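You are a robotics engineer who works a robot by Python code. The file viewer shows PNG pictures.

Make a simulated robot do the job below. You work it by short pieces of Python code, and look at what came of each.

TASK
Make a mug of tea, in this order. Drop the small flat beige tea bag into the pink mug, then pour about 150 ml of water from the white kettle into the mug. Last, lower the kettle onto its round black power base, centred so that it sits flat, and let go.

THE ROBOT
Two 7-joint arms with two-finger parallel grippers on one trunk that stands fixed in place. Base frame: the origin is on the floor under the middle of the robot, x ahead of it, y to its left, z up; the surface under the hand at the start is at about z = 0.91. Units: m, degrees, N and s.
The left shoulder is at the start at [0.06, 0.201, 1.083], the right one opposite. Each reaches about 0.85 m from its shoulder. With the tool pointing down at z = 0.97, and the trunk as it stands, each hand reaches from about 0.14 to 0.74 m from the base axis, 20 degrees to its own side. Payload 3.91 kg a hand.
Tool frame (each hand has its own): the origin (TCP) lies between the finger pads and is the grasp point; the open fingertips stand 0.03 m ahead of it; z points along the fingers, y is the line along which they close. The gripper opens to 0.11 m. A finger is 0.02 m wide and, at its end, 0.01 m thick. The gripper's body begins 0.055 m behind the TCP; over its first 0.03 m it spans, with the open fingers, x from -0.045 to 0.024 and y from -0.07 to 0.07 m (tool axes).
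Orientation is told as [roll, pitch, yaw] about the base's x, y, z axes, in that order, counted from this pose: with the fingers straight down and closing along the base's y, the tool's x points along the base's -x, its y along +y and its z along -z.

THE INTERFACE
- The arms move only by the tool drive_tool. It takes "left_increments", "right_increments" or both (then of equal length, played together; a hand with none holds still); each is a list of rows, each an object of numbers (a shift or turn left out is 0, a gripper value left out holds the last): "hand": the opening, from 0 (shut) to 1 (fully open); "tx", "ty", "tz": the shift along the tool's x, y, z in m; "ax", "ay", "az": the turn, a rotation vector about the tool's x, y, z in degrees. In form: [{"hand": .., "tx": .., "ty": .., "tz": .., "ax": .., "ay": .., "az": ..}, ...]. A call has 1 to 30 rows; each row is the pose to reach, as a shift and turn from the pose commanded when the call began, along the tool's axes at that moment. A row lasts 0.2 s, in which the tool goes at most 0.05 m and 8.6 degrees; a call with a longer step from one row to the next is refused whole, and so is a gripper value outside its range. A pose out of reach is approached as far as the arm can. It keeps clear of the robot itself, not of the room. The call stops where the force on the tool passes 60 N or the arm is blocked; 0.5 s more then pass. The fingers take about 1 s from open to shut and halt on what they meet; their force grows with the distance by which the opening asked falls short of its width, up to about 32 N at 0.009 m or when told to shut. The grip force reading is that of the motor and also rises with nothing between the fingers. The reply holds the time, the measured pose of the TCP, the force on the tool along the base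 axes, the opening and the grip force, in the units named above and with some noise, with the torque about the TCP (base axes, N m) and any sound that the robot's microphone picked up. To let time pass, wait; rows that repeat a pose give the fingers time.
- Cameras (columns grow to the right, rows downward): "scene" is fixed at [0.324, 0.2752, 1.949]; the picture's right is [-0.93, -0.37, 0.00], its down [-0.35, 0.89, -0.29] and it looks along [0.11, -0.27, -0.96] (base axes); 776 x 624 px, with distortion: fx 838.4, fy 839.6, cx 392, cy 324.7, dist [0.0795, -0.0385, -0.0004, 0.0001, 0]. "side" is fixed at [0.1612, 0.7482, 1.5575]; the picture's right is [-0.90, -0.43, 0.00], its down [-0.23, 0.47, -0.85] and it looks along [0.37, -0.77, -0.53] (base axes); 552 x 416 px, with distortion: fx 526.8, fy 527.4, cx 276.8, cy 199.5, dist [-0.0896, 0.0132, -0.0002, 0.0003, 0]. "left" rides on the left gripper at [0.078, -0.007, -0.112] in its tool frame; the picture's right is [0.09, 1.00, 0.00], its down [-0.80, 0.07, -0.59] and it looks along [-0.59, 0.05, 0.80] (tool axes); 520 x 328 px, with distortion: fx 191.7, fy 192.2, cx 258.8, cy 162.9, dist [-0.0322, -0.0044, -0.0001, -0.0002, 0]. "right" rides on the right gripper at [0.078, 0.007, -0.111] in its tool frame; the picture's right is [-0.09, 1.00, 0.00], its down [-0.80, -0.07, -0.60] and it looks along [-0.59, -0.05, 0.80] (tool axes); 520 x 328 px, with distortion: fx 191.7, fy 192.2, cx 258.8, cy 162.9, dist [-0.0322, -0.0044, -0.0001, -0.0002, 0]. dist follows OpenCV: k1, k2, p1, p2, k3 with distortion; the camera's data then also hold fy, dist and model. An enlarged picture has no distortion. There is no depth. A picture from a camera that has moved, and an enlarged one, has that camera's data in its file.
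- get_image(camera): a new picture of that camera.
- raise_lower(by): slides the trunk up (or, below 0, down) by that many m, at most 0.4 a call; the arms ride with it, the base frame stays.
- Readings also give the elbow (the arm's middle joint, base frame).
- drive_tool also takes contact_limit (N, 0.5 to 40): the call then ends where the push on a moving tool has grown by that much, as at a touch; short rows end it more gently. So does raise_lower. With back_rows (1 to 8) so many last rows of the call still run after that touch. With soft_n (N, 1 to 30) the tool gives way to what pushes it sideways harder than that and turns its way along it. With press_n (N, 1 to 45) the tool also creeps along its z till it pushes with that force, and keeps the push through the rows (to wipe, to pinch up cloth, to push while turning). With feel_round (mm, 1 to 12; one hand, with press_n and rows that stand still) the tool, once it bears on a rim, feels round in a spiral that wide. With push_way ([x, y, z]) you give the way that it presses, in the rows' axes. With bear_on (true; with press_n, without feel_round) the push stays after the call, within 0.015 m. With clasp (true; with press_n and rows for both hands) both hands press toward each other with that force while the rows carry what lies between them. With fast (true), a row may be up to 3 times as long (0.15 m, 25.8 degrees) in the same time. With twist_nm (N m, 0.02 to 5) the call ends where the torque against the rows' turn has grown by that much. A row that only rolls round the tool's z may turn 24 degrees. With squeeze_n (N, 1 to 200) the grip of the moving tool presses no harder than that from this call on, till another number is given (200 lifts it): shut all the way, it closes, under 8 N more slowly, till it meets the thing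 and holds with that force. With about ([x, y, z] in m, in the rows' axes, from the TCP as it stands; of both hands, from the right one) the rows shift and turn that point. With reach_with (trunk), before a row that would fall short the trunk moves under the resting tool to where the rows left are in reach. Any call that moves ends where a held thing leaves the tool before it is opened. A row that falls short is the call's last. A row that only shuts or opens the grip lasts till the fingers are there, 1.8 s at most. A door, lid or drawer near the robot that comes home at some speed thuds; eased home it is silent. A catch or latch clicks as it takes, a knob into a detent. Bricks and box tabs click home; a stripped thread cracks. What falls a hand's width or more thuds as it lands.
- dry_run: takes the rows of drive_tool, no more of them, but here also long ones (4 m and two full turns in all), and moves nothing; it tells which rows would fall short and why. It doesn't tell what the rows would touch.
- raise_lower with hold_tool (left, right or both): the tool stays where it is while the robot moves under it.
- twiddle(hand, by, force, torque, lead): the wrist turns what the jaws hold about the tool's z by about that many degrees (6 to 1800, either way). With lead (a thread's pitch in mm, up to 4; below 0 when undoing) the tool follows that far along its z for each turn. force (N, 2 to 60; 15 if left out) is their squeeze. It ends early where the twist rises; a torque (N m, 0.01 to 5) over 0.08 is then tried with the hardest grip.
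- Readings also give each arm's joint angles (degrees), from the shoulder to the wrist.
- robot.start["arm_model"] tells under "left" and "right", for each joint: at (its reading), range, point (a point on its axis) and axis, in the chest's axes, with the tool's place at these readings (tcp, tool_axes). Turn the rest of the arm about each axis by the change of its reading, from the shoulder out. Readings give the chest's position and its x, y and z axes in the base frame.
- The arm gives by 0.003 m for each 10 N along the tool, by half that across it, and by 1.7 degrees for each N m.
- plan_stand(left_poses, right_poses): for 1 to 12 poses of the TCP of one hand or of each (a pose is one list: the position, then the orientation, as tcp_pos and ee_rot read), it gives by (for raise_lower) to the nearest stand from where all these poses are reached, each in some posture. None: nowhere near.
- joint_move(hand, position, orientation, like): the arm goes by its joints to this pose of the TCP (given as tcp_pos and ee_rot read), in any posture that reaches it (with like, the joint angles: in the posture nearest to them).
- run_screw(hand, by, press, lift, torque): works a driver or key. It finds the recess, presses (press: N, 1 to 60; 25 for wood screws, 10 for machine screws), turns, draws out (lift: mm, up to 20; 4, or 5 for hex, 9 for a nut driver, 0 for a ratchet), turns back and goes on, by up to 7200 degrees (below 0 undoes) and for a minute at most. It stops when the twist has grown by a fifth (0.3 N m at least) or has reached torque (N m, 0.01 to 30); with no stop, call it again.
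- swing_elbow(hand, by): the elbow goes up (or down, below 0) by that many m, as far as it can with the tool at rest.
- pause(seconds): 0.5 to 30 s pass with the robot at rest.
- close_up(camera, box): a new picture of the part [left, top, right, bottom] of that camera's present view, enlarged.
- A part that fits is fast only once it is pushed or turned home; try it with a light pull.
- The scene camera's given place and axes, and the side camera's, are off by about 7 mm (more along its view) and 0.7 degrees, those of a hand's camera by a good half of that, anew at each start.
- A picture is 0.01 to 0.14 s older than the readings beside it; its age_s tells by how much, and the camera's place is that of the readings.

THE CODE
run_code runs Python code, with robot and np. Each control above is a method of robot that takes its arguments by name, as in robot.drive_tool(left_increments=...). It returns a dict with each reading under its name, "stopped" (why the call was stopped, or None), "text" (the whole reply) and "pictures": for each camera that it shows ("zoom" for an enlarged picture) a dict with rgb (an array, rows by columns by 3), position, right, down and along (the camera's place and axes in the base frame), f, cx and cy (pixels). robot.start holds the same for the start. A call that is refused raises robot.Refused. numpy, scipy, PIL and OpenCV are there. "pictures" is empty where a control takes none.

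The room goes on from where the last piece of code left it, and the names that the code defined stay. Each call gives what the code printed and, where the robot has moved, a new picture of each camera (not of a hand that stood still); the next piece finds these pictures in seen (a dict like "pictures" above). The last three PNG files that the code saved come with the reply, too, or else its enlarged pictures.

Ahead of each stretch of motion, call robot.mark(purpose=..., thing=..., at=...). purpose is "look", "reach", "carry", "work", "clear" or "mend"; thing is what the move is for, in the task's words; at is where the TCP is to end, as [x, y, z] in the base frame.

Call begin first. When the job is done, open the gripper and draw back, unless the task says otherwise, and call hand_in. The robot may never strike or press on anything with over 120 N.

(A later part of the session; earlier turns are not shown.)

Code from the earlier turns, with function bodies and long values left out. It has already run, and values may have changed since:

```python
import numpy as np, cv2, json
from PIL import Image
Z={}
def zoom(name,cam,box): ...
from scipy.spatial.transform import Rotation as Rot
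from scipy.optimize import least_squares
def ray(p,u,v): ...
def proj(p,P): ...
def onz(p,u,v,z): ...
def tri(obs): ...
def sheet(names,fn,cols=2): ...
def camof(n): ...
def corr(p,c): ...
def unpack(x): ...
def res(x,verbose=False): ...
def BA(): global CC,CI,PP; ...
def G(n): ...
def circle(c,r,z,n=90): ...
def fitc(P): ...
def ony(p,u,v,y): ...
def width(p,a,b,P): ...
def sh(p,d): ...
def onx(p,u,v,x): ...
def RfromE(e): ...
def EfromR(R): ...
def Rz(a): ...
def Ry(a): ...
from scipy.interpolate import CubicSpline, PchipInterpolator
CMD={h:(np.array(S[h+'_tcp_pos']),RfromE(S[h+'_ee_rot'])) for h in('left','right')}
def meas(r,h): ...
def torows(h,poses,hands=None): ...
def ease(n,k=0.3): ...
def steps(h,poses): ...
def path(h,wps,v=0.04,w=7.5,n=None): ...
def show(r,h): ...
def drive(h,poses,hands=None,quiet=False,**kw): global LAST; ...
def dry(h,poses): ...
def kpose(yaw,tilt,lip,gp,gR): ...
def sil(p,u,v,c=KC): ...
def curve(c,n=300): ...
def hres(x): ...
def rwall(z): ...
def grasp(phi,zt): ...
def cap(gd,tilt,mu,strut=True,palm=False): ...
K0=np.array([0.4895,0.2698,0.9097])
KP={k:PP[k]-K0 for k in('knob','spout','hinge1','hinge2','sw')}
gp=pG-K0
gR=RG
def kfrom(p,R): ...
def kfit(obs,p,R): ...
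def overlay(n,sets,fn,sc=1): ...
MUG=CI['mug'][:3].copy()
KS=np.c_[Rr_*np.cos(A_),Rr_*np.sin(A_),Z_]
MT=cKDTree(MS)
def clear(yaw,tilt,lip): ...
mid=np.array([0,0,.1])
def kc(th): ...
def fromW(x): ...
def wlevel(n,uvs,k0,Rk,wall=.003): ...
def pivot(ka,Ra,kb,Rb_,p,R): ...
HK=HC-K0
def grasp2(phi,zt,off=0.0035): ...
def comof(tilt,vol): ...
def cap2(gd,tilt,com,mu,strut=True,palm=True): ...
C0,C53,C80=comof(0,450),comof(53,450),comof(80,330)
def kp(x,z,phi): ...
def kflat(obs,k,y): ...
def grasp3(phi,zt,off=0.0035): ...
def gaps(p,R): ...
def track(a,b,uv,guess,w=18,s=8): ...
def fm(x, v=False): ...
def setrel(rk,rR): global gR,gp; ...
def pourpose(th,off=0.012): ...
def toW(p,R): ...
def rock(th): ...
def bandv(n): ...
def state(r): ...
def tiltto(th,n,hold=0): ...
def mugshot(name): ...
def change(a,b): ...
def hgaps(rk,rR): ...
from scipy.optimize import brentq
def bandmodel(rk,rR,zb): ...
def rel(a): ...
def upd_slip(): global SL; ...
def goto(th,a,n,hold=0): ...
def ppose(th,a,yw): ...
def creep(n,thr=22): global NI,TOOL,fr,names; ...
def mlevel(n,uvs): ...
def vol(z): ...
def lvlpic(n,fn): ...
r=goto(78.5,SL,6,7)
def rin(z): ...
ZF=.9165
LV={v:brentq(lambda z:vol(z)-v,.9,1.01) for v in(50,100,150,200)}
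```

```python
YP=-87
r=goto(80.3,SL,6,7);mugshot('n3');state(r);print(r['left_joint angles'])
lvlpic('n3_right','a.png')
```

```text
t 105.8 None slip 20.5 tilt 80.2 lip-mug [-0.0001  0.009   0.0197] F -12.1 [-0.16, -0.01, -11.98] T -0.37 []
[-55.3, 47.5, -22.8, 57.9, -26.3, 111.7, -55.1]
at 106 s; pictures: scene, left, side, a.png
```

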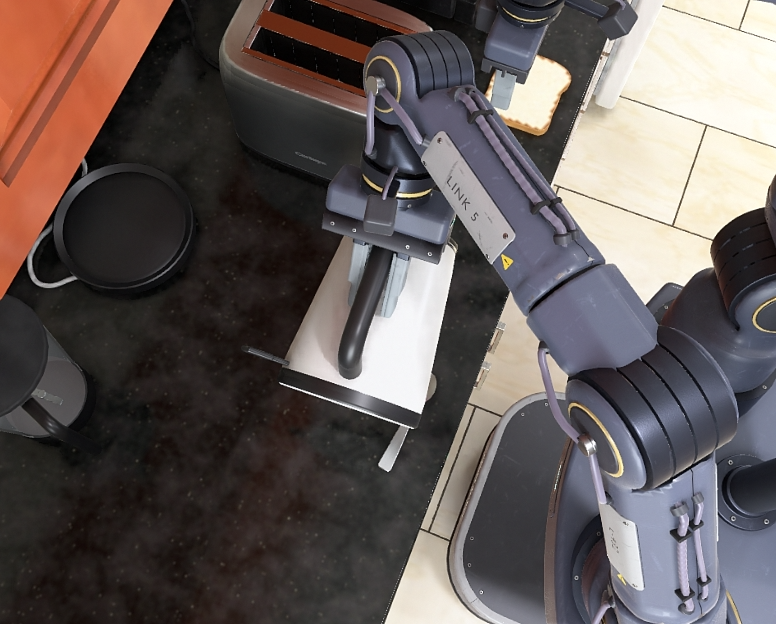

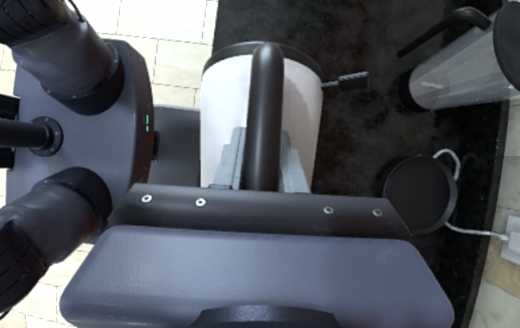

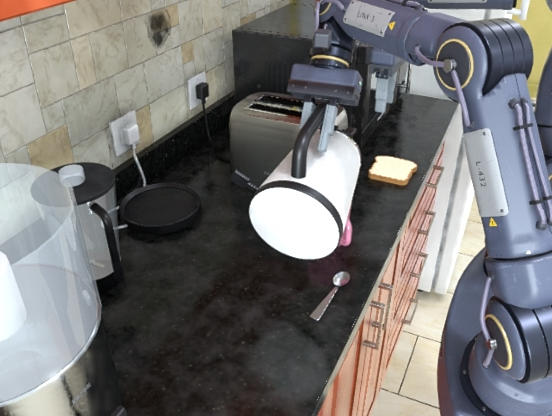

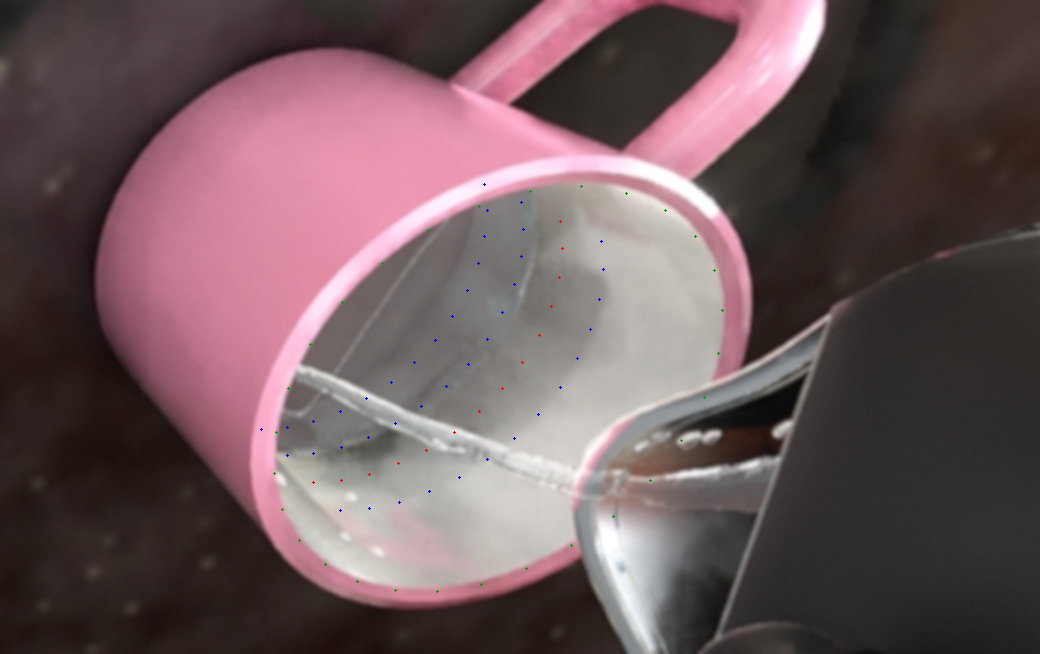

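```python
def unwrap(n):
    an=np.radians(np.arange(-30,140,1.));zs=np.arange(.99,.915,-.00025);A_,Z_=np.meshgrid(an,zs)
    uv=proj(G(n),np.c_[(MUG[0]+rin(Z_)*np.cos(A_)).ravel(),(MUG[1]+rin(Z_)*np.sin(A_)).ravel(),Z_.ravel()]).astype(np.float32)
    return cv2.remap(Z[n]['rgb'],uv[:,0].reshape(A_.shape),uv[:,1].reshape(A_.shape),cv2.INTER_LINEAR),zs
def autolevel(n,lo=.925,hi=.968):
    U,zs=unwrap(n);U=U.astype(float);b=np.median((U[...,2]-U[...,0]*.5-U[...,1]*.5)[:,60:140],axis=1)
    from scipy.ndimage import gaussian_filter1d
    d=gaussian_filter1d(b,4,order=1);d[(zs<lo)|(zs>hi)]=-9;return zs[d.argmax()],vol(zs[d.argmax()]),d.max()
print([autolevel(n) for n in('n2_right','n3_right')],vol(mlevel('n3_right',[(268,120),(260,151),(228,192),(172,224)])))
Image.fromarray(cv2.resize(np.hstack([unwrap(n)[0] for n in('n1_right','n2_right','n3_right')]),None,fx=2,fy=2)).save('a.png')
```

```text
[(np.float64(0.9330000000000063), np.float64(59.88246085124947), np.float64(0.2971244536342277)), (np.float64(0.9480000000000046), np.float64(115.4771749023902), np.float64(0.3070982966890336))] [117.3916 115.2562 107.5823 104.1783]
at 106 s; pictures: a.png
```

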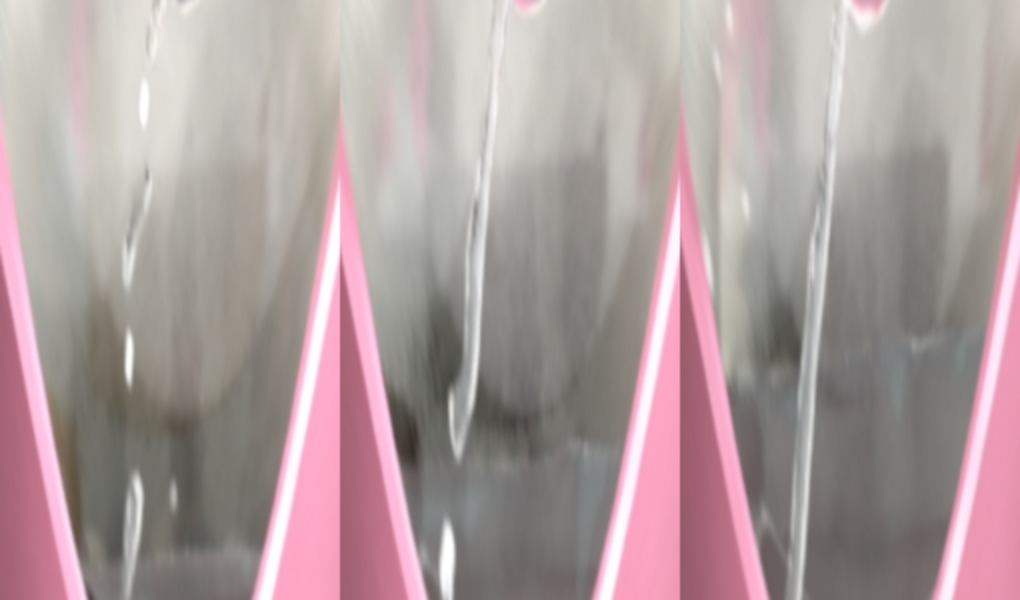

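```python
import time
for i in range(7):
    mugshot('o%d'%i);z_,v_,q_=autolevel('o%d_right'%i,.947,.968);print(i,round(v_),round(q_,2))
    if v_>=149:break
    r=robot.pause(seconds=0.5);print(r['t'],r.get('left_mean force'))
    if r['t']>114.5:break
P=[ppose(t,SL,YP) for t in(79,77,74.5,72,70,68.5,68)]
r=drive('left',P,quiet=True)
r=robot.pause(seconds=3);LAST=r;state(r)
mugshot('o9');print(autolevel('o9_right',.94,.975));lvlpic('o9_right','a.png');zoom('o9b_right','right',[300,30,500,170]);sheet(['o9b_right','w_left'],'b.png')
```

```text
0 128 0.45
110.5 [-0.47, -0.35, -11.21]
1 130 0.43
111.2 [-0.02, 0.16, -11.67]
2 130 0.45
112.0 [0.21, 0.15, -11.35]
3 130 0.48
112.7 [-0.06, -0.05, -11.52]
4 132 0.46
113.5 [-0.24, -0.06, -11.14]
5 134 0.47
114.2 [-0.03, 0.26, -11.07]
6 134 0.45
114.9 [0.16, 0.04, -11.77]
t 119.9 None slip 20.6 tilt 68.2 lip-mug [0.0001 0.0103 0.0215] F -12.4 [-0.02, 0.03, -11.55] T -0.15 []
(np.float64(0.953250000000004), np.float64(135.19705346241398), np.float64(0.6809563916364656))
b.png ['o9b_right', 'w_left'] cell 600 400
at 120 s; pictures: scene, left, side, a.png, b.png
```

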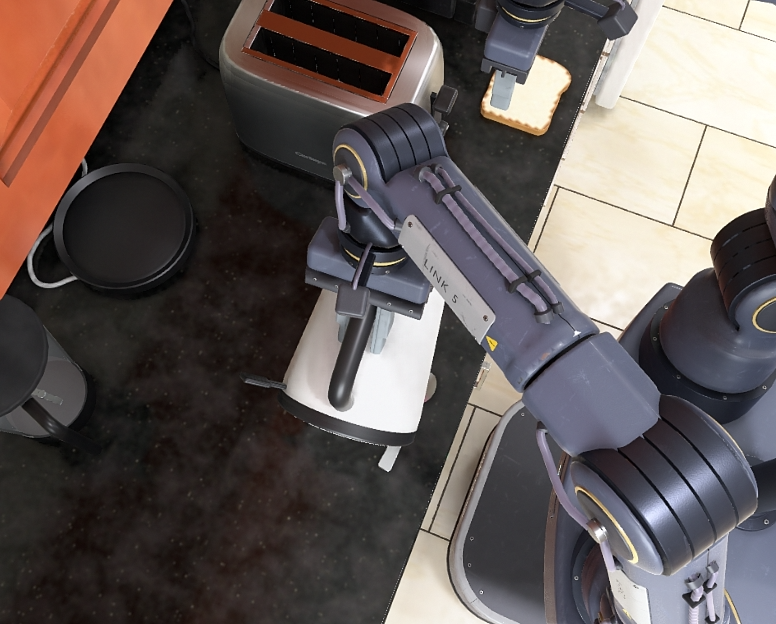

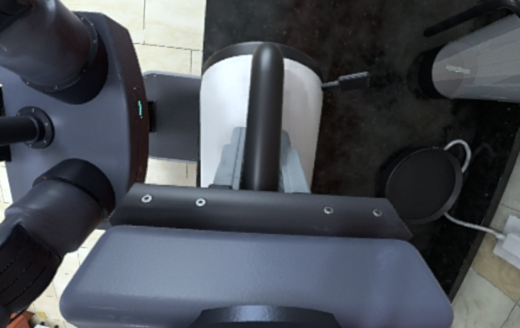

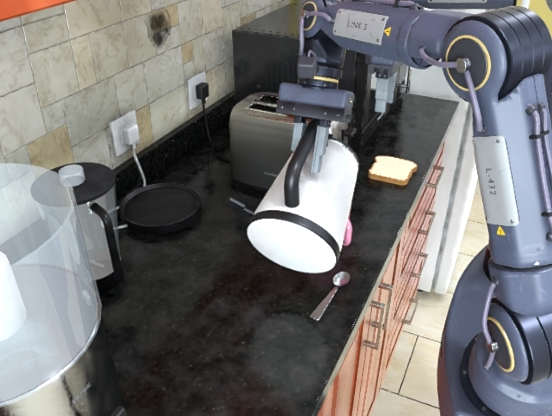

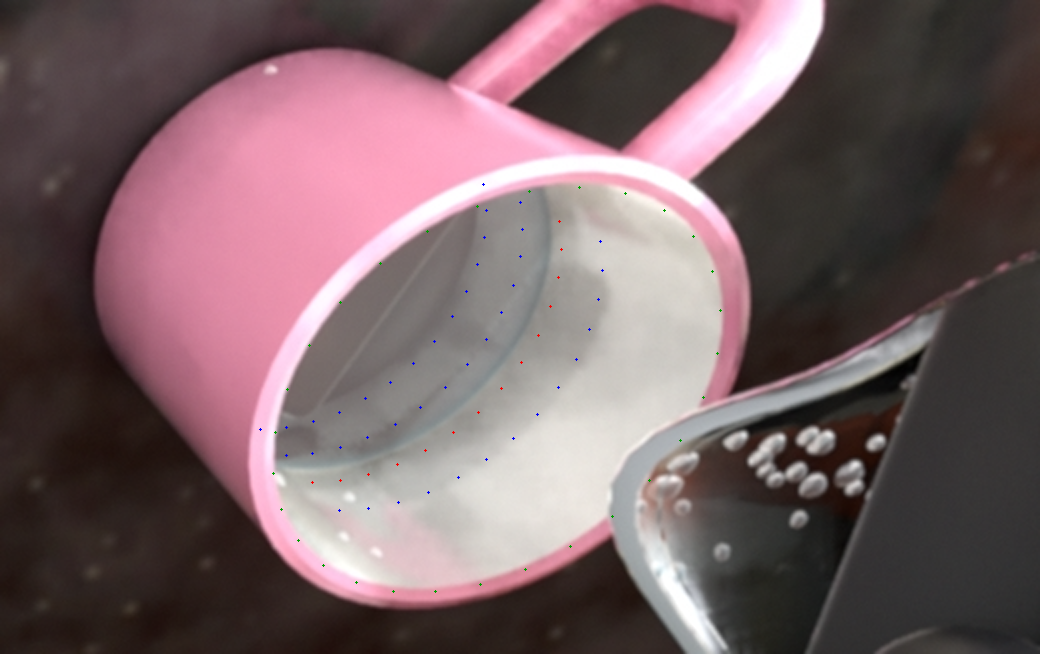

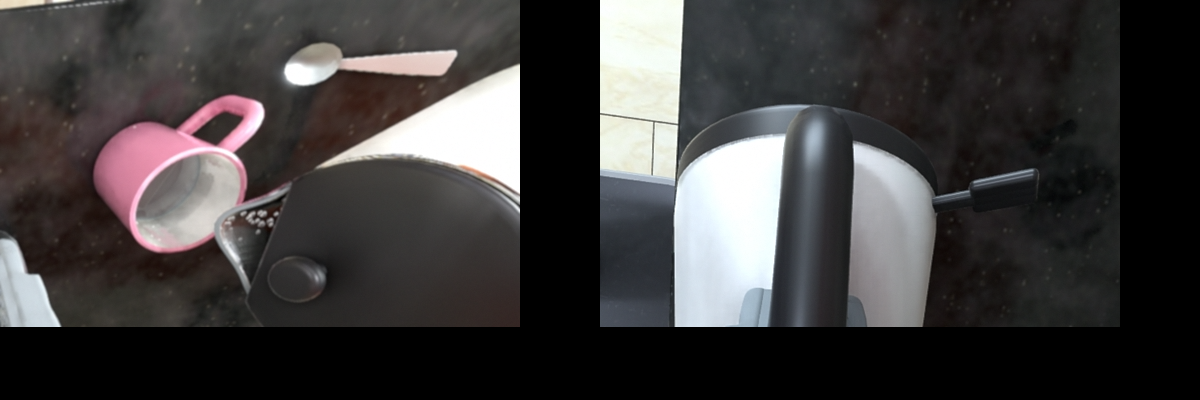

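```python
P=[ppose(68+(81.7-68)*s_,SL,-87-2*s_) for s_ in ease(12)];YP=-89
d=dry('left',P)
if 'every row' in d['text']:
    robot.mark(purpose='work',thing='pour water from the white kettle into the pink mug',at=list(map(float,P[-1][0])))
    r=drive('left',P+[P[-1]]*3,quiet=True);tS=r['t'];print(r['t'],r['stopped'])
    for i in range(8):
        mugshot('o%d'%i);z_,v_,q_=autolevel('o%d_right'%i,.950,.968);print(i,round(v_),round(q_,2))
        if v_>=146.5:break
        r=robot.pause(seconds=0.5);print(r['t'],r.get('left_mean force'))
        if r['t']>tS+4.5:break
    r=drive('left',[ppose(t,SL,YP) for t in(80.5,78.5,76,73,70,67,64.5,63,62.5)],quiet=True)
    r=robot.pause(seconds=2.5);LAST=r;state(r)
    mugshot('o9');print(autolevel('o9_right',.94,.975));lvlpic('o9_right','a.png');zoom('o9b_right','right',[300,30,500,170]);sheet(['o9b_right','w_left','o0_right'],'b.png')
```

```text
every row is in reach
123.7 None
0 173 0.8
t 128.6 None slip 20.5 tilt 63.0 lip-mug [0.0004 0.0109 0.026 ] F -10.9 [0.11, -0.17, -11.29] T -0.01 []
(np.float64(0.9647500000000028), np.float64(178.8697071238791), np.float64(0.9300033294494957))
b.png ['o9b_right', 'w_left', 'o0_right'] cell 600 400
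at 129 s; pictures: scene, left, side, a.png, b.png
```

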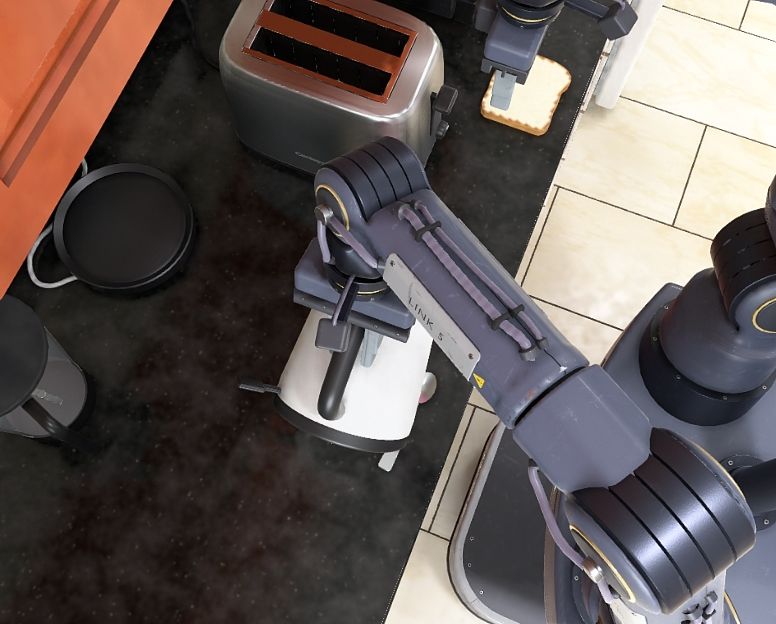

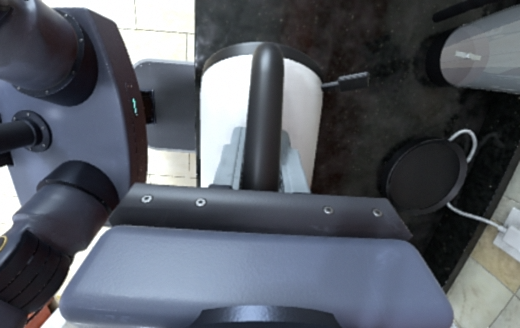

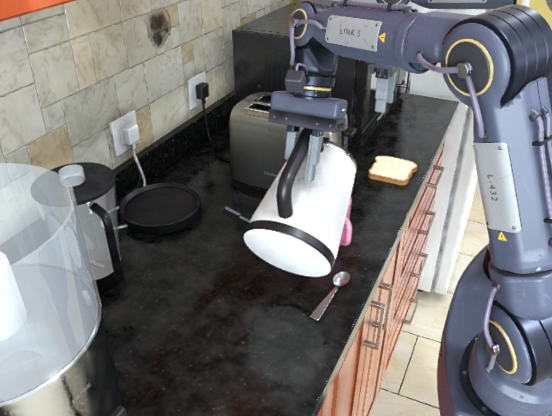

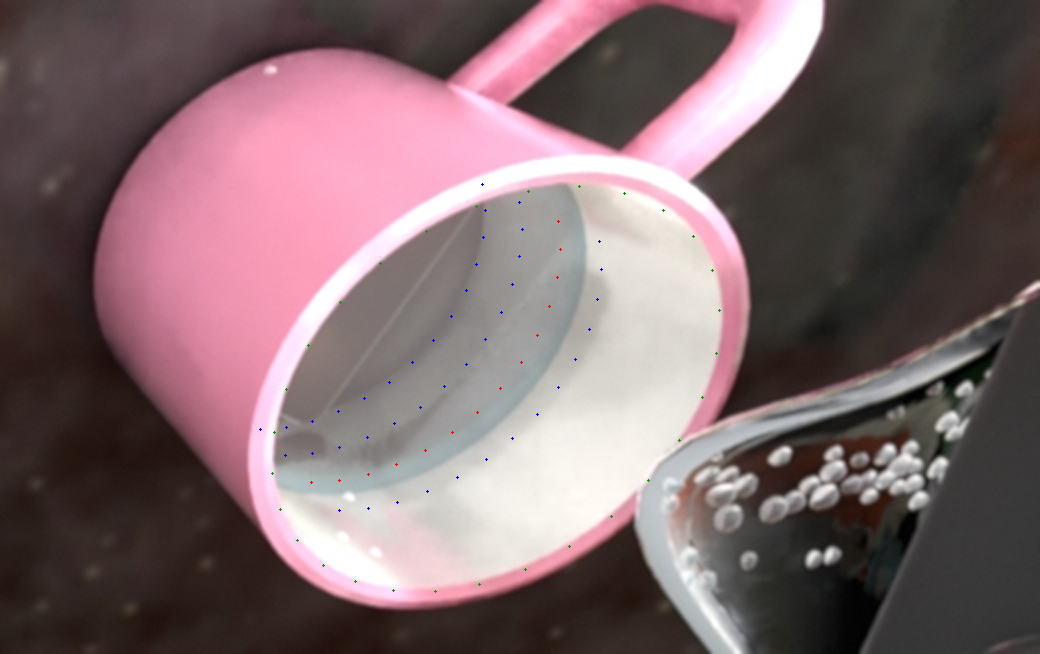

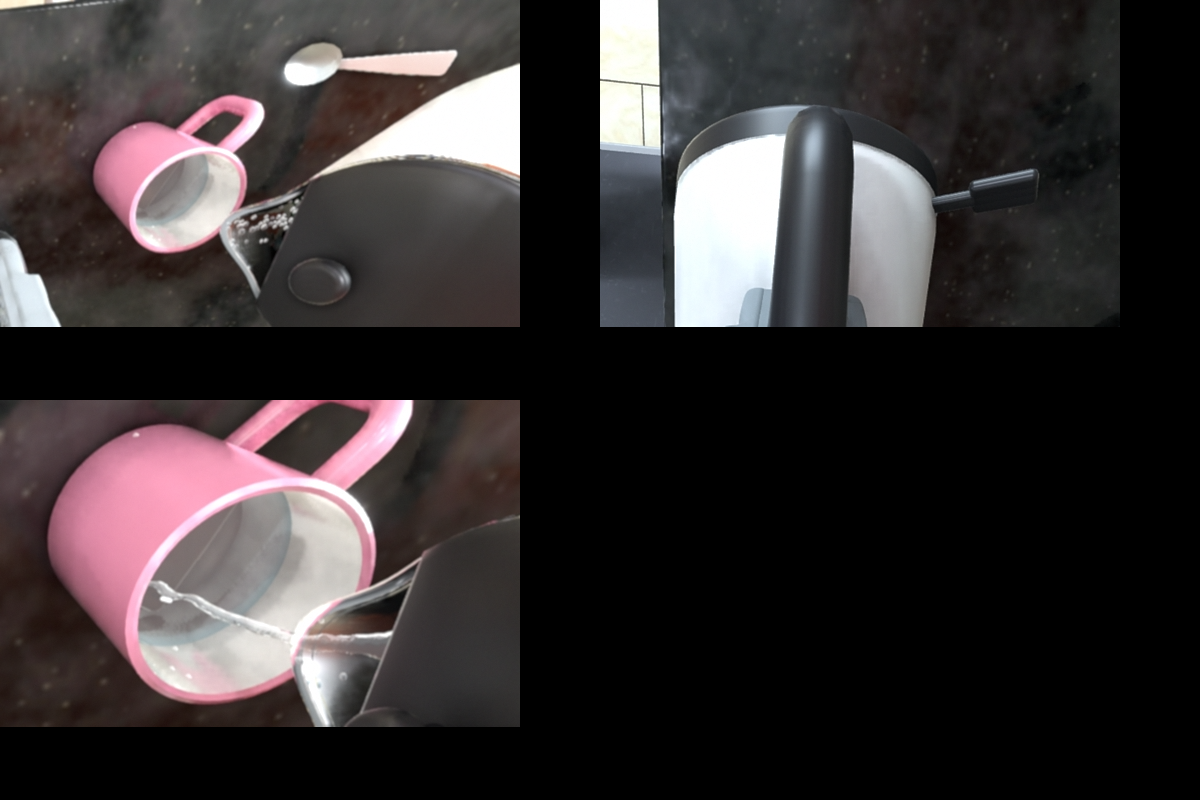

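```python
YS=-52;SET=np.array([0.555,0.085,0.9097]);E2=SET+Rz(YS)@[.0785,0,0]
def edgeW(th,dz): return np.array([*(E2+[0,0,dz]+Rz(YS)@Ry(th)@(mid-[.0785,0,0])),YS,th])
w0=toW(*CMD['left']);w2=edgeW(46,0.008)
W=np.array([w0,[*(w0[:3]+[0.012,0.014,0.014]),-86,53],[0.54,0.04,1.066,-68,48],w2]);print(W)
fW=PchipInterpolator([0,.25,.62,1],W)
P10=[fromW(x_) for x_ in fW(np.clip(ease(18,.25),0,1))];print(steps('left',P10))
for p,R in P10[::2]+[P10[-1]]:
    k,Rk_=kfrom(p,R);Q=KS@Rk_.T+k;print('tcp',p,'wrist',p-.205*R[:,2],'low %.3f'%(Q[:,2].min()-.91),'mug clr',round(MT.query(Q)[0].min(),3),'ymin',round(Q[:,1].min(),3))
print('tcp in kettle',gp+K0,EfromR(gR))
dry('left',P10[1::2]+[fromW(edgeW(t,0)) for t in(46,35,20,10,0)])
```

```text
[[  0.4437   0.0318   1.0617 -88.9995  62.5662]
 [  0.4557   0.0458   1.0757 -86.      53.    ]
 [  0.54     0.04     1.066  -68.      48.    ]
 [  0.614    0.0094   1.0436 -52.      46.    ]]
(np.float64(0.016485920156966736), np.float64(4.3847510344490255))
tcp [0.4455 0.0631 1.1649] wrist [0.4486 0.0047 1.3614] low 0.036 mug clr 0.02 ymin -0.09
tcp [0.4465 0.0739 1.1686] wrist [0.4498 0.0261 1.3679] low 0.039 mug clr 0.031 ymin -0.086
tcp [0.4522 0.0899 1.1723] wrist [0.456  0.0596 1.375 ] low 0.042 mug clr 0.047 ymin -0.08
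tcp [0.4671 0.0948 1.1693] wrist [0.4718 0.0755 1.3734] low 0.040 mug clr 0.053 ymin -0.08
tcp [0.4976 0.0945 1.1633] wrist [0.5031 0.0829 1.3679] low 0.035 mug clr 0.06 ymin -0.08
tcp [0.5261 0.0906 1.1566] wrist [0.5312 0.0842 1.3615] low 0.029 mug clr 0.072 ymin -0.079
tcp [0.5495 0.0805 1.1482] wrist [0.5535 0.0778 1.3532] low 0.022 mug clr 0.078 ymin -0.083
tcp [0.5694 0.0661 1.1391] wrist [0.5723 0.0656 1.3441] low 0.013 mug clr 0.082 ymin -0.091
tcp [0.579  0.0576 1.1342] wrist [0.5816 0.0577 1.3391] low 0.008 mug clr 0.083 ymin -0.096
tcp [0.5802 0.0565 1.1335] wrist [0.5828 0.0566 1.3385] low 0.007 mug clr 0.083 ymin -0.096
tcp in kettle [0.3846 0.2721 1.0305] [  0.2632 -45.5907  -1.2032]
every row is in reach
at 129 s; pictures: scene, side
```

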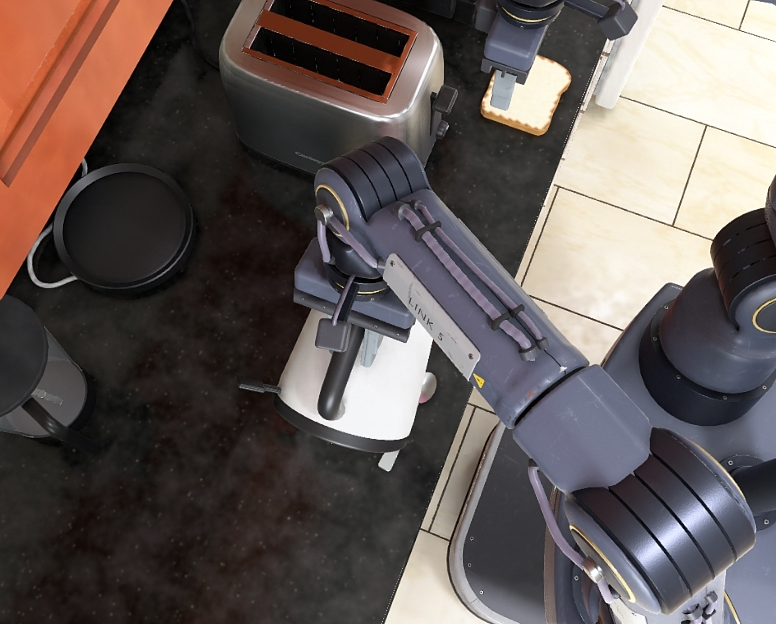

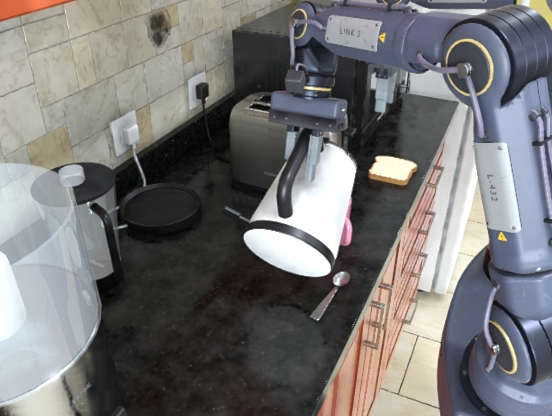

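```python
SET=np.array([0.522,0.11,0.9097]);E2=SET+Rz(YS)@[.0785,0,0]
w2=edgeW(46,0.009)
W=np.array([w0,[*(w0[:3]+[0.010,0.014,0.013]),-85,53],[0.52,0.048,1.064,-68,48],w2])
fW=PchipInterpolator([0,.27,.63,1],W)
P10=[fromW(x_) for x_ in fW(np.clip(ease(18,.25),0,1))];print(steps('left',P10),[round(MT.query(KS@kfrom(*q)[1].T+kfrom(*q)[0])[0].min(),3) for q in P10[::3]])
robot.mark(purpose='mend',thing='white kettle',at=list(map(float,fromW(edgeW(0,0))[0])))
r=drive('left',P10)
if not r['stopped']:
    p0,Q0=CMD['left']
    r=drive('left',[(p0-[0,0,d],Q0) for d in np.arange(1,11)*.002],contact_limit=3);state(r)
k0,Rk=kfrom(*meas(LAST,'left'));print('edge',k0+Rk@[.0785,0,0],toW(*meas(LAST,'left')))
Pk=np.array([k0+Rk@v for v in KP.values()])
zoom('x1_scene','scene',[335,195,495,324]);zoom('x1_side','side',[160,130,400,311]);zoom('x1_right','right',[300,30,520,200])
overlay('x1_scene',[],'a.png');overlay('x1_side',[(Pk,(0,255,0)),(circle([0,0],.0785,0,40)@Rk.T+k0,(255,0,0))],'b.png',2);overlay('x1_right',[(Pk,(0,255,0))],'c.png',2)
```

```text
(np.float64(0.012850115140442988), np.float64(4.138490959225399)) [np.float64(0.02), np.float64(0.037), np.float64(0.052), np.float64(0.062), np.float64(0.074), np.float64(0.079)]
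t 133.1 stopped None left [0.5475, 0.0807, 1.1353] [-0.5, 0.5, -52.9] F [0.1, 0.1, -11.0] T [0.16, 0.11, 0.0] open 0.023 32.3 q [-36.1, 42.6, -27.2, 59.7, -1.3, 86.7, -38.2] elbow [0.2462, 0.162, 1.3639] chest [0.0027, -0.0015, 1.0835]
t 135.2 stopped stopped in row 8 (left hand): the force on the tool changed by as much as was asked; the commanded pose now lies on the row's line, as far along as the tool got left [0.5477, 0.0813, 1.1236] [-0.5, 0.4, -52.9] F [0.1, 0.1, -9.4] T [0.12, 0.11, -0.03] open 0.023 31.7 q [-35.9, 42.9, -27.0, 61.4, -1.3, 84.6, -38.1] elbow [0.2454, 0.1591, 1.3638] chest [0.0026, -0.0015, 1.0834]
t 135.2 stopped in row 8 (left hand): the force on the tool changed by as much as was asked; the commanded pose now lies on the row's line, as far along as the tool got slip 15.9 tilt 50.6 lip-mug [0.2052 0.0427 0.0204] F -9.4 None T 0.12 []
edge [0.5591 0.0641 0.9061] [  0.5756   0.0422   1.0303 -51.906   50.5844]
at 135 s; pictures: scene, left, side, a.png, b.png, c.png
```

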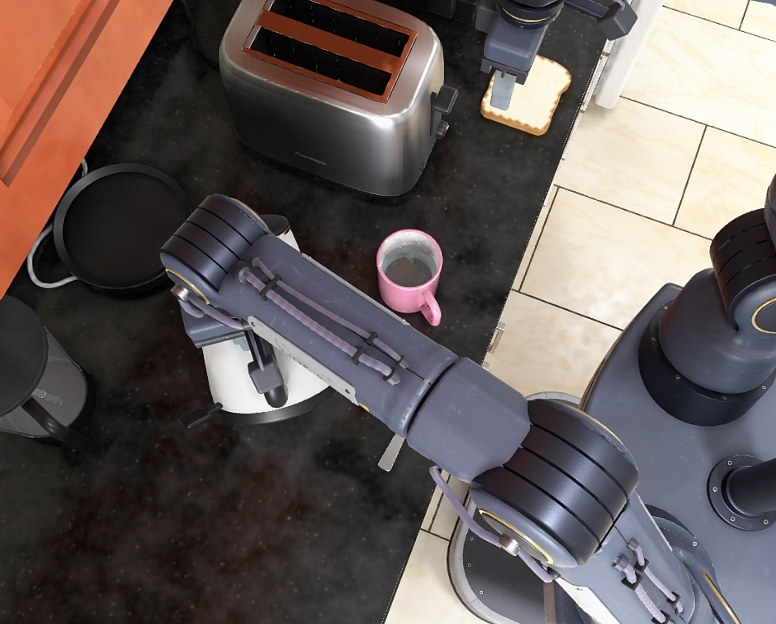

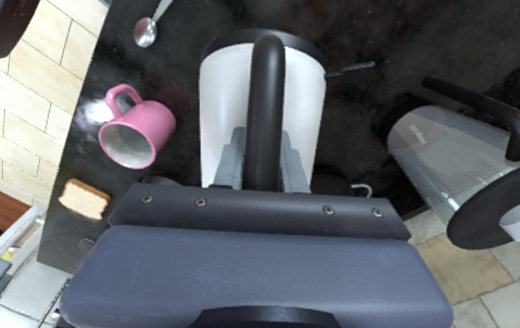

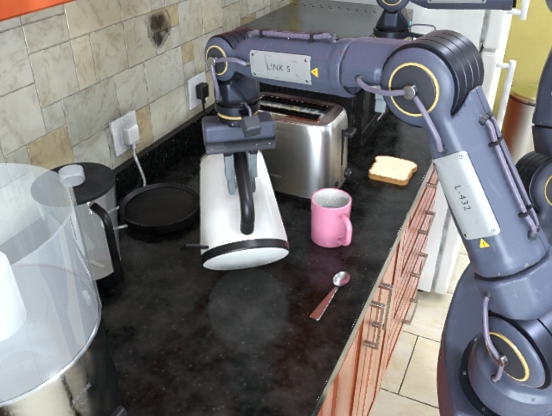

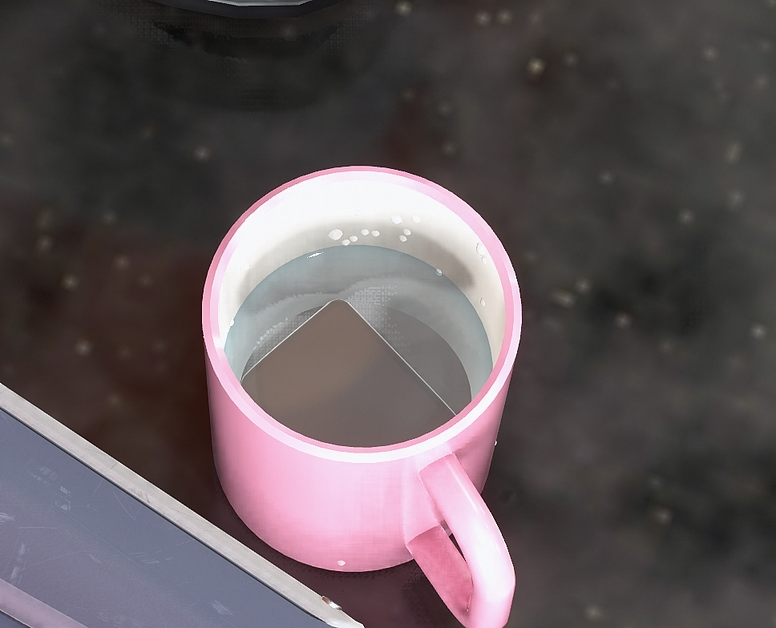

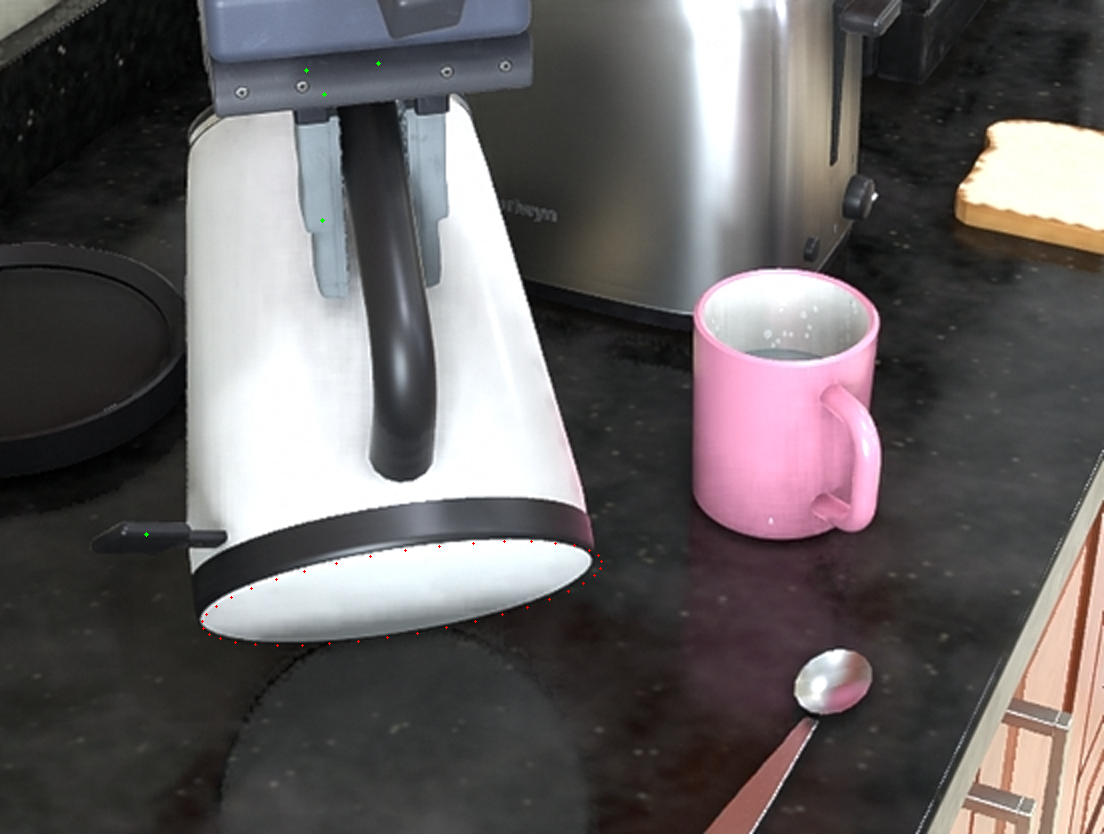

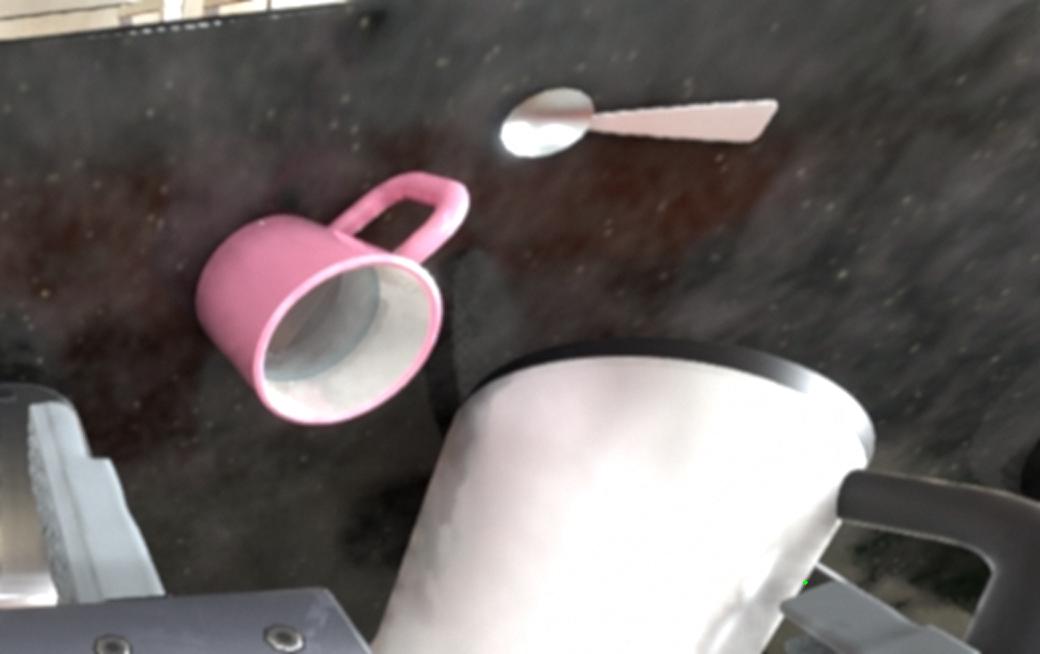

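```python
zs_=mlevel('x1_scene',[(240,312),(280,266),(360,244),(430,266),(478,316)]);print('scene level',zs_,vol(zs_),'floor',mlevel('m_scene',[(480,330),(555,307),(620,330)]))
zs_=mlevel('x1_side',[(392,174.5)]);print('side',zs_,vol(zs_))
pc0,Rc0=CMD['left'];t0=toW(pc0,Rc0)[4];E3=np.array([0.5585,0.065,0.9097]);ax=Rz(YS)[:,1]
def rock(th):
    D=Rot.from_rotvec(ax*(th-t0),degrees=True).as_matrix();return E3+D@(pc0-E3)-[0,0,.001*min(1,(t0-th)/10)],D@Rc0
P11=[rock(t0+(1.8-t0)*s_) for s_ in ease(18,.3)];print(steps('left',P11),P11[-1][0])
r=drive('left',P11);state(r)
if not r['stopped']:
    r=drive('left',[rock(t) for t in np.arange(1.3,-4,-.45)],contact_limit=4);state(r)
zoom('x2_scene','scene',[120,280,410,513]);zoom('x2_side','side',[150,150,390,331])
k0,Rk=kfrom(*meas(LAST,'left'));Pk=np.array([k0+Rk@v for v in KP.values()]);print(k0,toW(*meas(LAST,'left')))
overlay('x2_scene',[(Pk,(0,255,0))],'a.png');overlay('x2_side',[(Pk,(0,255,0))],'b.png');overlay('w_left',[(Pk,(0,255,0))],'c.png')
```

```text
scene level [0.9635 0.9665 0.9663 0.9653 0.9653] [174.1282 185.4781 184.8222 180.8892 181.1076] floor [0.9162 0.9162 0.9165]
side [0.9652] [180.6709]
(np.float64(0.014507143247103147), np.float64(3.862696472556774)) [0.4527 0.2029 1.035 ]
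t 139.1 stopped None left [0.4527, 0.2031, 1.0362] [0.1, -48.2, -52.6] F [0.9, -1.0, -4.9] T [-0.22, -0.25, 0.03] open 0.023 31.9 q [1.6, 12.8, -15.9, 118.1, 51.9, 39.2, -112.9] elbow [0.1381, 0.3158, 1.3927] chest [0.0007, -0.0002, 1.0832]
t 139.1 None slip 16.3 tilt 1.7 lip-mug [0.1215 0.1528 0.096 ] F -4.9 None T -0.22 []
t 140.7 stopped stopped in row 6 (left hand): the force on the tool changed by as much as was asked; the commanded pose now lies on the row's line, as far along as the tool got left [0.45, 0.2054, 1.0325] [0.0, -49.2, -52.8] F [1.4, 0.4, -5.8] T [-0.09, 0.08, 0.14] open 0.023 32.5 q [3.3, 13.2, -15.6, 118.8, 54.3, 39.8, -116.5] elbow [0.1359, 0.3157, 1.3893] chest [0.0007, -0.0001, 1.0831]
t 140.7 stopped in row 6 (left hand): the force on the tool changed by as much as was asked; the commanded pose now lies on the row's line, as far along as the tool got slip 16.7 tilt 0.3 lip-mug [0.1173 0.1557 0.0969] F -5.8 None T -0.09 []
[0.5113 0.1233 0.9101] [  0.5118   0.1232   1.0101 -51.7848   0.2571]
at 141 s; pictures: scene, left, side, a.png, b.png, c.png
```

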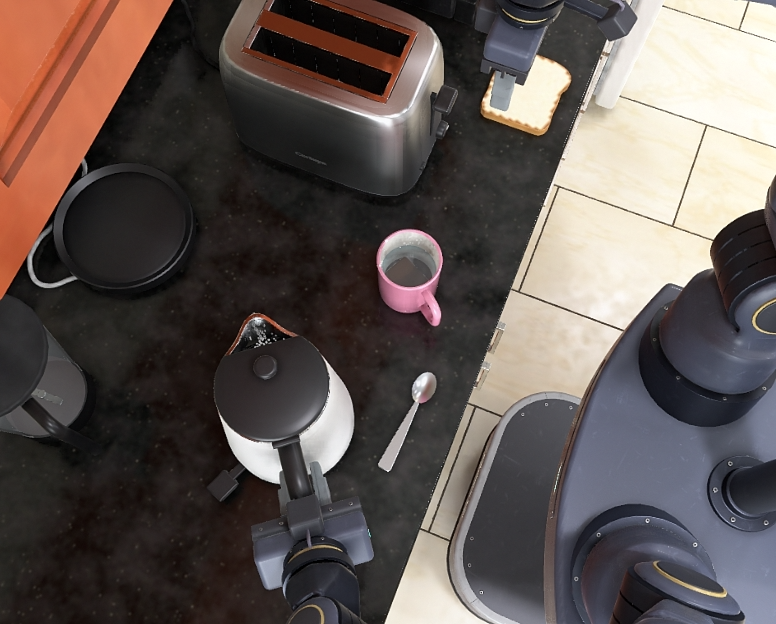

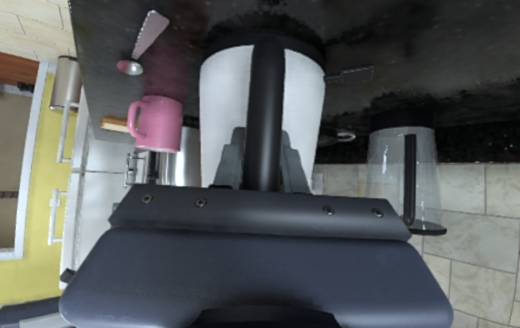

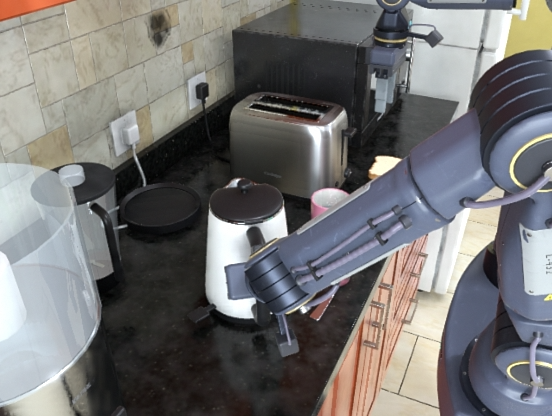

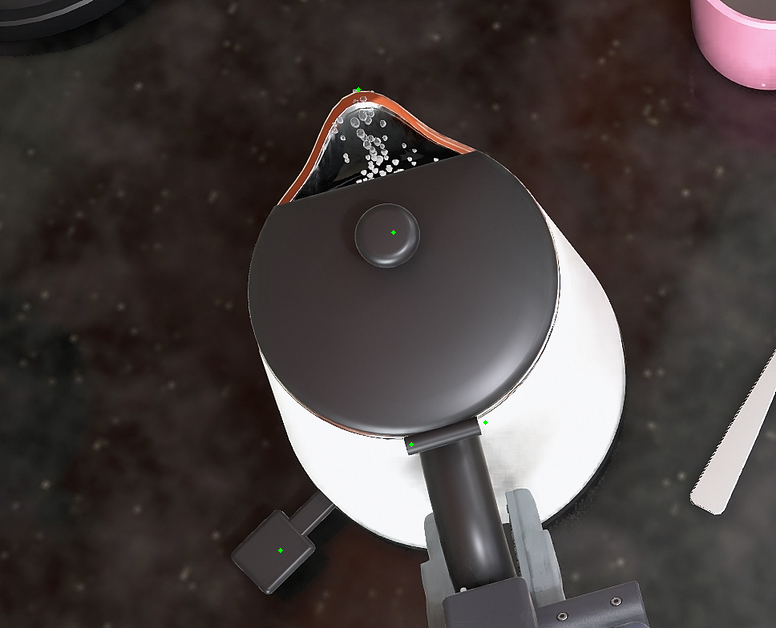

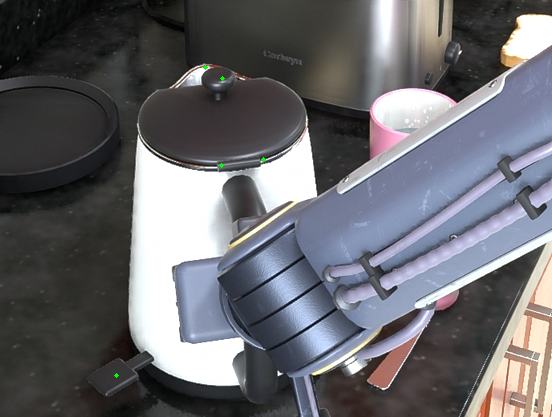

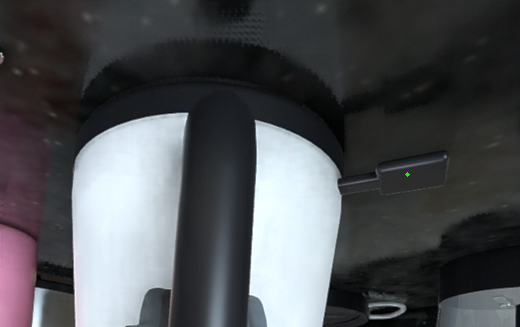

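```python
kS,yS=kflat([('knob','x2_scene',387.5,235),('spout','x2_scene',358,91),('hinge1','x2_scene',407,446),('hinge2','x2_scene',479,424),('sw','x2_scene',274,551),('knob','x2_side',218,78),('sw','x2_side',113,377)],np.array([.512,.123,.9097]),-52)
def fitcirc(obs,x0):
    f=lambda x:np.array([np.linalg.norm(onz(G(n),u,v,x[2])[:2]-x[:2])-x[3] for n,l in obs.items() for u,v in l])
    s=least_squares(f,x0,x_scale=.001);print(s.x,(s.fun*1e3).round(1));return s.x
sc_=lambda l,k:[((u+.5)/k-.5,(v+.5)/k-.5) for u,v in l]
inner={'qb_scene':sc_([(180,495),(228,325),(355,192),(600,112),(768,143),(903,245),(967,430),(880,672),(720,790),(530,828),(350,780),(222,660)],1.5),
 'qb_side':sc_([(158,425),(215,322),(340,243),(600,190),(800,215),(900,275),(935,345)],2),
 'qb_left':sc_([(188,470),(215,535),(330,574),(560,510),(680,415),(750,270),(700,170),(610,150)],2)}
outer={'qb_scene':sc_([(115,490),(175,292),(345,122),(600,50),(830,103),(960,232),(1017,430),(940,665),(740,826),(530,870),(330,823),(165,680)],1.5),
 'qb_side':sc_([(98,420),(140,315),(360,183),(620,140),(850,175),(950,245),(987,335),(900,475),(700,568),(450,607),(250,577),(130,505)],2),
 'qb_left':sc_([(163,480),(200,560),(330,608),(580,540),(720,435),(814,260),(770,157),(640,117),(440,167),(260,295),(185,395)],2)}
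BI=fitcirc(inner,[.82,-.03,.925,.08]);BO=fitcirc(outer,[.82,-.03,.93,.09])
for k_ in inner:
    for d_,z_ in((inner,BI[2]),(outer,BO[2])): print(k_,fitc(np.array([onz(G(k_),u,v,z_) for u,v in d_[k_]]))[0])
fitcirc({k_:inner[k_] for k_ in('qb_scene','qb_side')},BI);fitcirc({k_:outer[k_] for k_ in('qb_scene','qb_side')},BO)
for ph,z_ in[(47.2,1.0285),(50,1.029),(54,1.0285),(54,1.0295),(58,1.029)]:
    gd=grasp3(ph,z_);print(ph,z_,gd['tcp'],round(gd['gap1'],4),round(gd['gap2'],4),gd['itf'],cap2(gd,0,C0,.38,True,False))
```

```text
[  0.5133   0.1244 -52.1104] [ 1.7 -0.2 -3.  -0.4 -0.6  0.5  1.   1.7 -0.  -1.   1.6  0.6 -0.2 -2.4]
[ 0.8228 -0.0322  0.9216  0.0799] [ 0.8  0.9  0.  -0.6 -0.9 -0.9 -1.1 -0.1  0.1  0.3  0.2  0.8  0.4  1.1  1.8  1.1  1.3  0.3 -0.5  1.4  1.4 -1.1 -1.8 -1.9 -1.9 -0.4 -0.8]
[ 0.8221 -0.0318  0.9285  0.0905] [ 1.1  0.7  0.8  0.1  0.4 -0.9 -0.5  0.8  0.9  0.4 -0.1  1.   0.7  1.3  1.1  1.1  1.5 -0.3 -0.3 -0.9 -2.7 -1.   0.1  1.   1.7 -0.4 -1.3 -2.5 -2.7 -1.9 -1.3
  0.2  0.6  0.1  1.4]
qb_scene [ 0.8234 -0.0315  0.0798]
qb_scene [ 0.8225 -0.0314  0.0908]
qb_side [ 0.8241 -0.0333  0.0798]
qb_side [ 0.8235 -0.0324  0.0906]
qb_left [ 0.821  -0.0322  0.0796]
qb_left [ 0.8203 -0.0314  0.0897]
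[ 0.8225 -0.0311  0.9233  0.0796] [ 0.2  0.5  0.  -0.2 -0.2 -0.1 -0.3  0.3  0.1 -0.1 -0.4  0.1 -0.2 -0.2  0.1 -0.5  0.4  0.2  0.1]
[ 0.822  -0.031   0.9298  0.0906] [ 0.2 -0.1  0.3  0.   0.6 -0.5 -0.   1.   0.7 -0.  -0.8  0.1 -0.  -0.  -0.7 -0.4  0.6 -0.6  0.1  0.1 -1.6 -0.1  0.4  0.7]
47.2 1.0285 [0.3986 1.0441] 0.0003 0.0084 0.01134853775397534 13.01750617824981
50 1.029 [0.3994 1.0459] 0.0008 0.0103 0.013596501829024464 13.747583084600182
54 1.0285 [0.4006 1.0472] 0.0008 0.0114 0.0171658362681026 14.765800981630896
54 1.0295 [0.4007 1.0482] 0.0016 0.0132 0.016763789318270834 14.661477026984835
58 1.029 [0.402  1.0494] 0.0018 0.0156 0.020680760055731467 15.664506458892033
at 141 s; pictures: none, as the robot has not moved
```

```python
print('tcp in kettle',Rz(yS).T@(CMD['left'][0]-kS)+K0,gaps(*CMD['left']))
P12=path('left',[kp(.3865,1.0385,43),kp(.3955,1.0485,54)],v=0.012,w=4);print([gaps(*q) for q in P12])
robot.mark(purpose='mend',thing='white kettle',at=list(map(float,kp(.401,1.0485,54)[0])))
r=drive('left',[CMD['left']],[0.31])
r=drive('left',P12)
pU,RU=meas(LAST,'left');print('tcp in kettle',Rz(yS).T@(pU-kS)+K0,gaps(pU,RU))
zoom('y1_scene','scene',[120,280,410,513]);zoom('y1_left','left',[160,60,380,199])
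Pk=np.array([kS+Rz(yS)@v for v in KP.values()]);overlay('y1_scene',[(Pk,(0,255,0))],'a.png');overlay('y1_left',[(Pk,(0,255,0)),(HK[110:220:8]@Rz(yS).T+kS,(255,0,0))],'b.png')
```

```text
tcp in kettle [0.3867 0.2695 1.0325] [0.0028, 0.0071, 0.0091]
[[0.0046, 0.0091, 0.01], [0.0072, 0.0117, 0.0109], [0.0076, 0.0121, 0.0097], [0.006, 0.0105, 0.0067], [0.0049, 0.0094, 0.0052]]
t 141.5 stopped None left [0.4497, 0.204, 1.0325] [0.6, -50.5, -53.0] F [0.2, -0.3, -0.4] T [0.0, -0.05, 0.02] open 0.0339 0.0 q [4.3, 13.2, -15.1, 119.5, 56.8, 40.0, -119.4] elbow [0.1363, 0.3204, 1.3893] chest [0.0003, -0.0002, 1.0832]
t 143.0 stopped None left [0.4556, 0.1977, 1.0486] [0.3, -37.3, -52.4] F [0.0, -1.3, -0.1] T [0.02, 0.03, -0.01] open 0.0339 0.0 q [-9.0, 11.3, -19.2, 113.9, 28.5, 38.1, -85.6] elbow [0.1275, 0.3058, 1.3978] chest [0.0004, -0.0003, 1.0832]
tcp in kettle [0.3962 0.2692 1.0486] [0.0047, 0.0092, 0.0041]
at 143 s; pictures: scene, left, side, a.png, b.png
```

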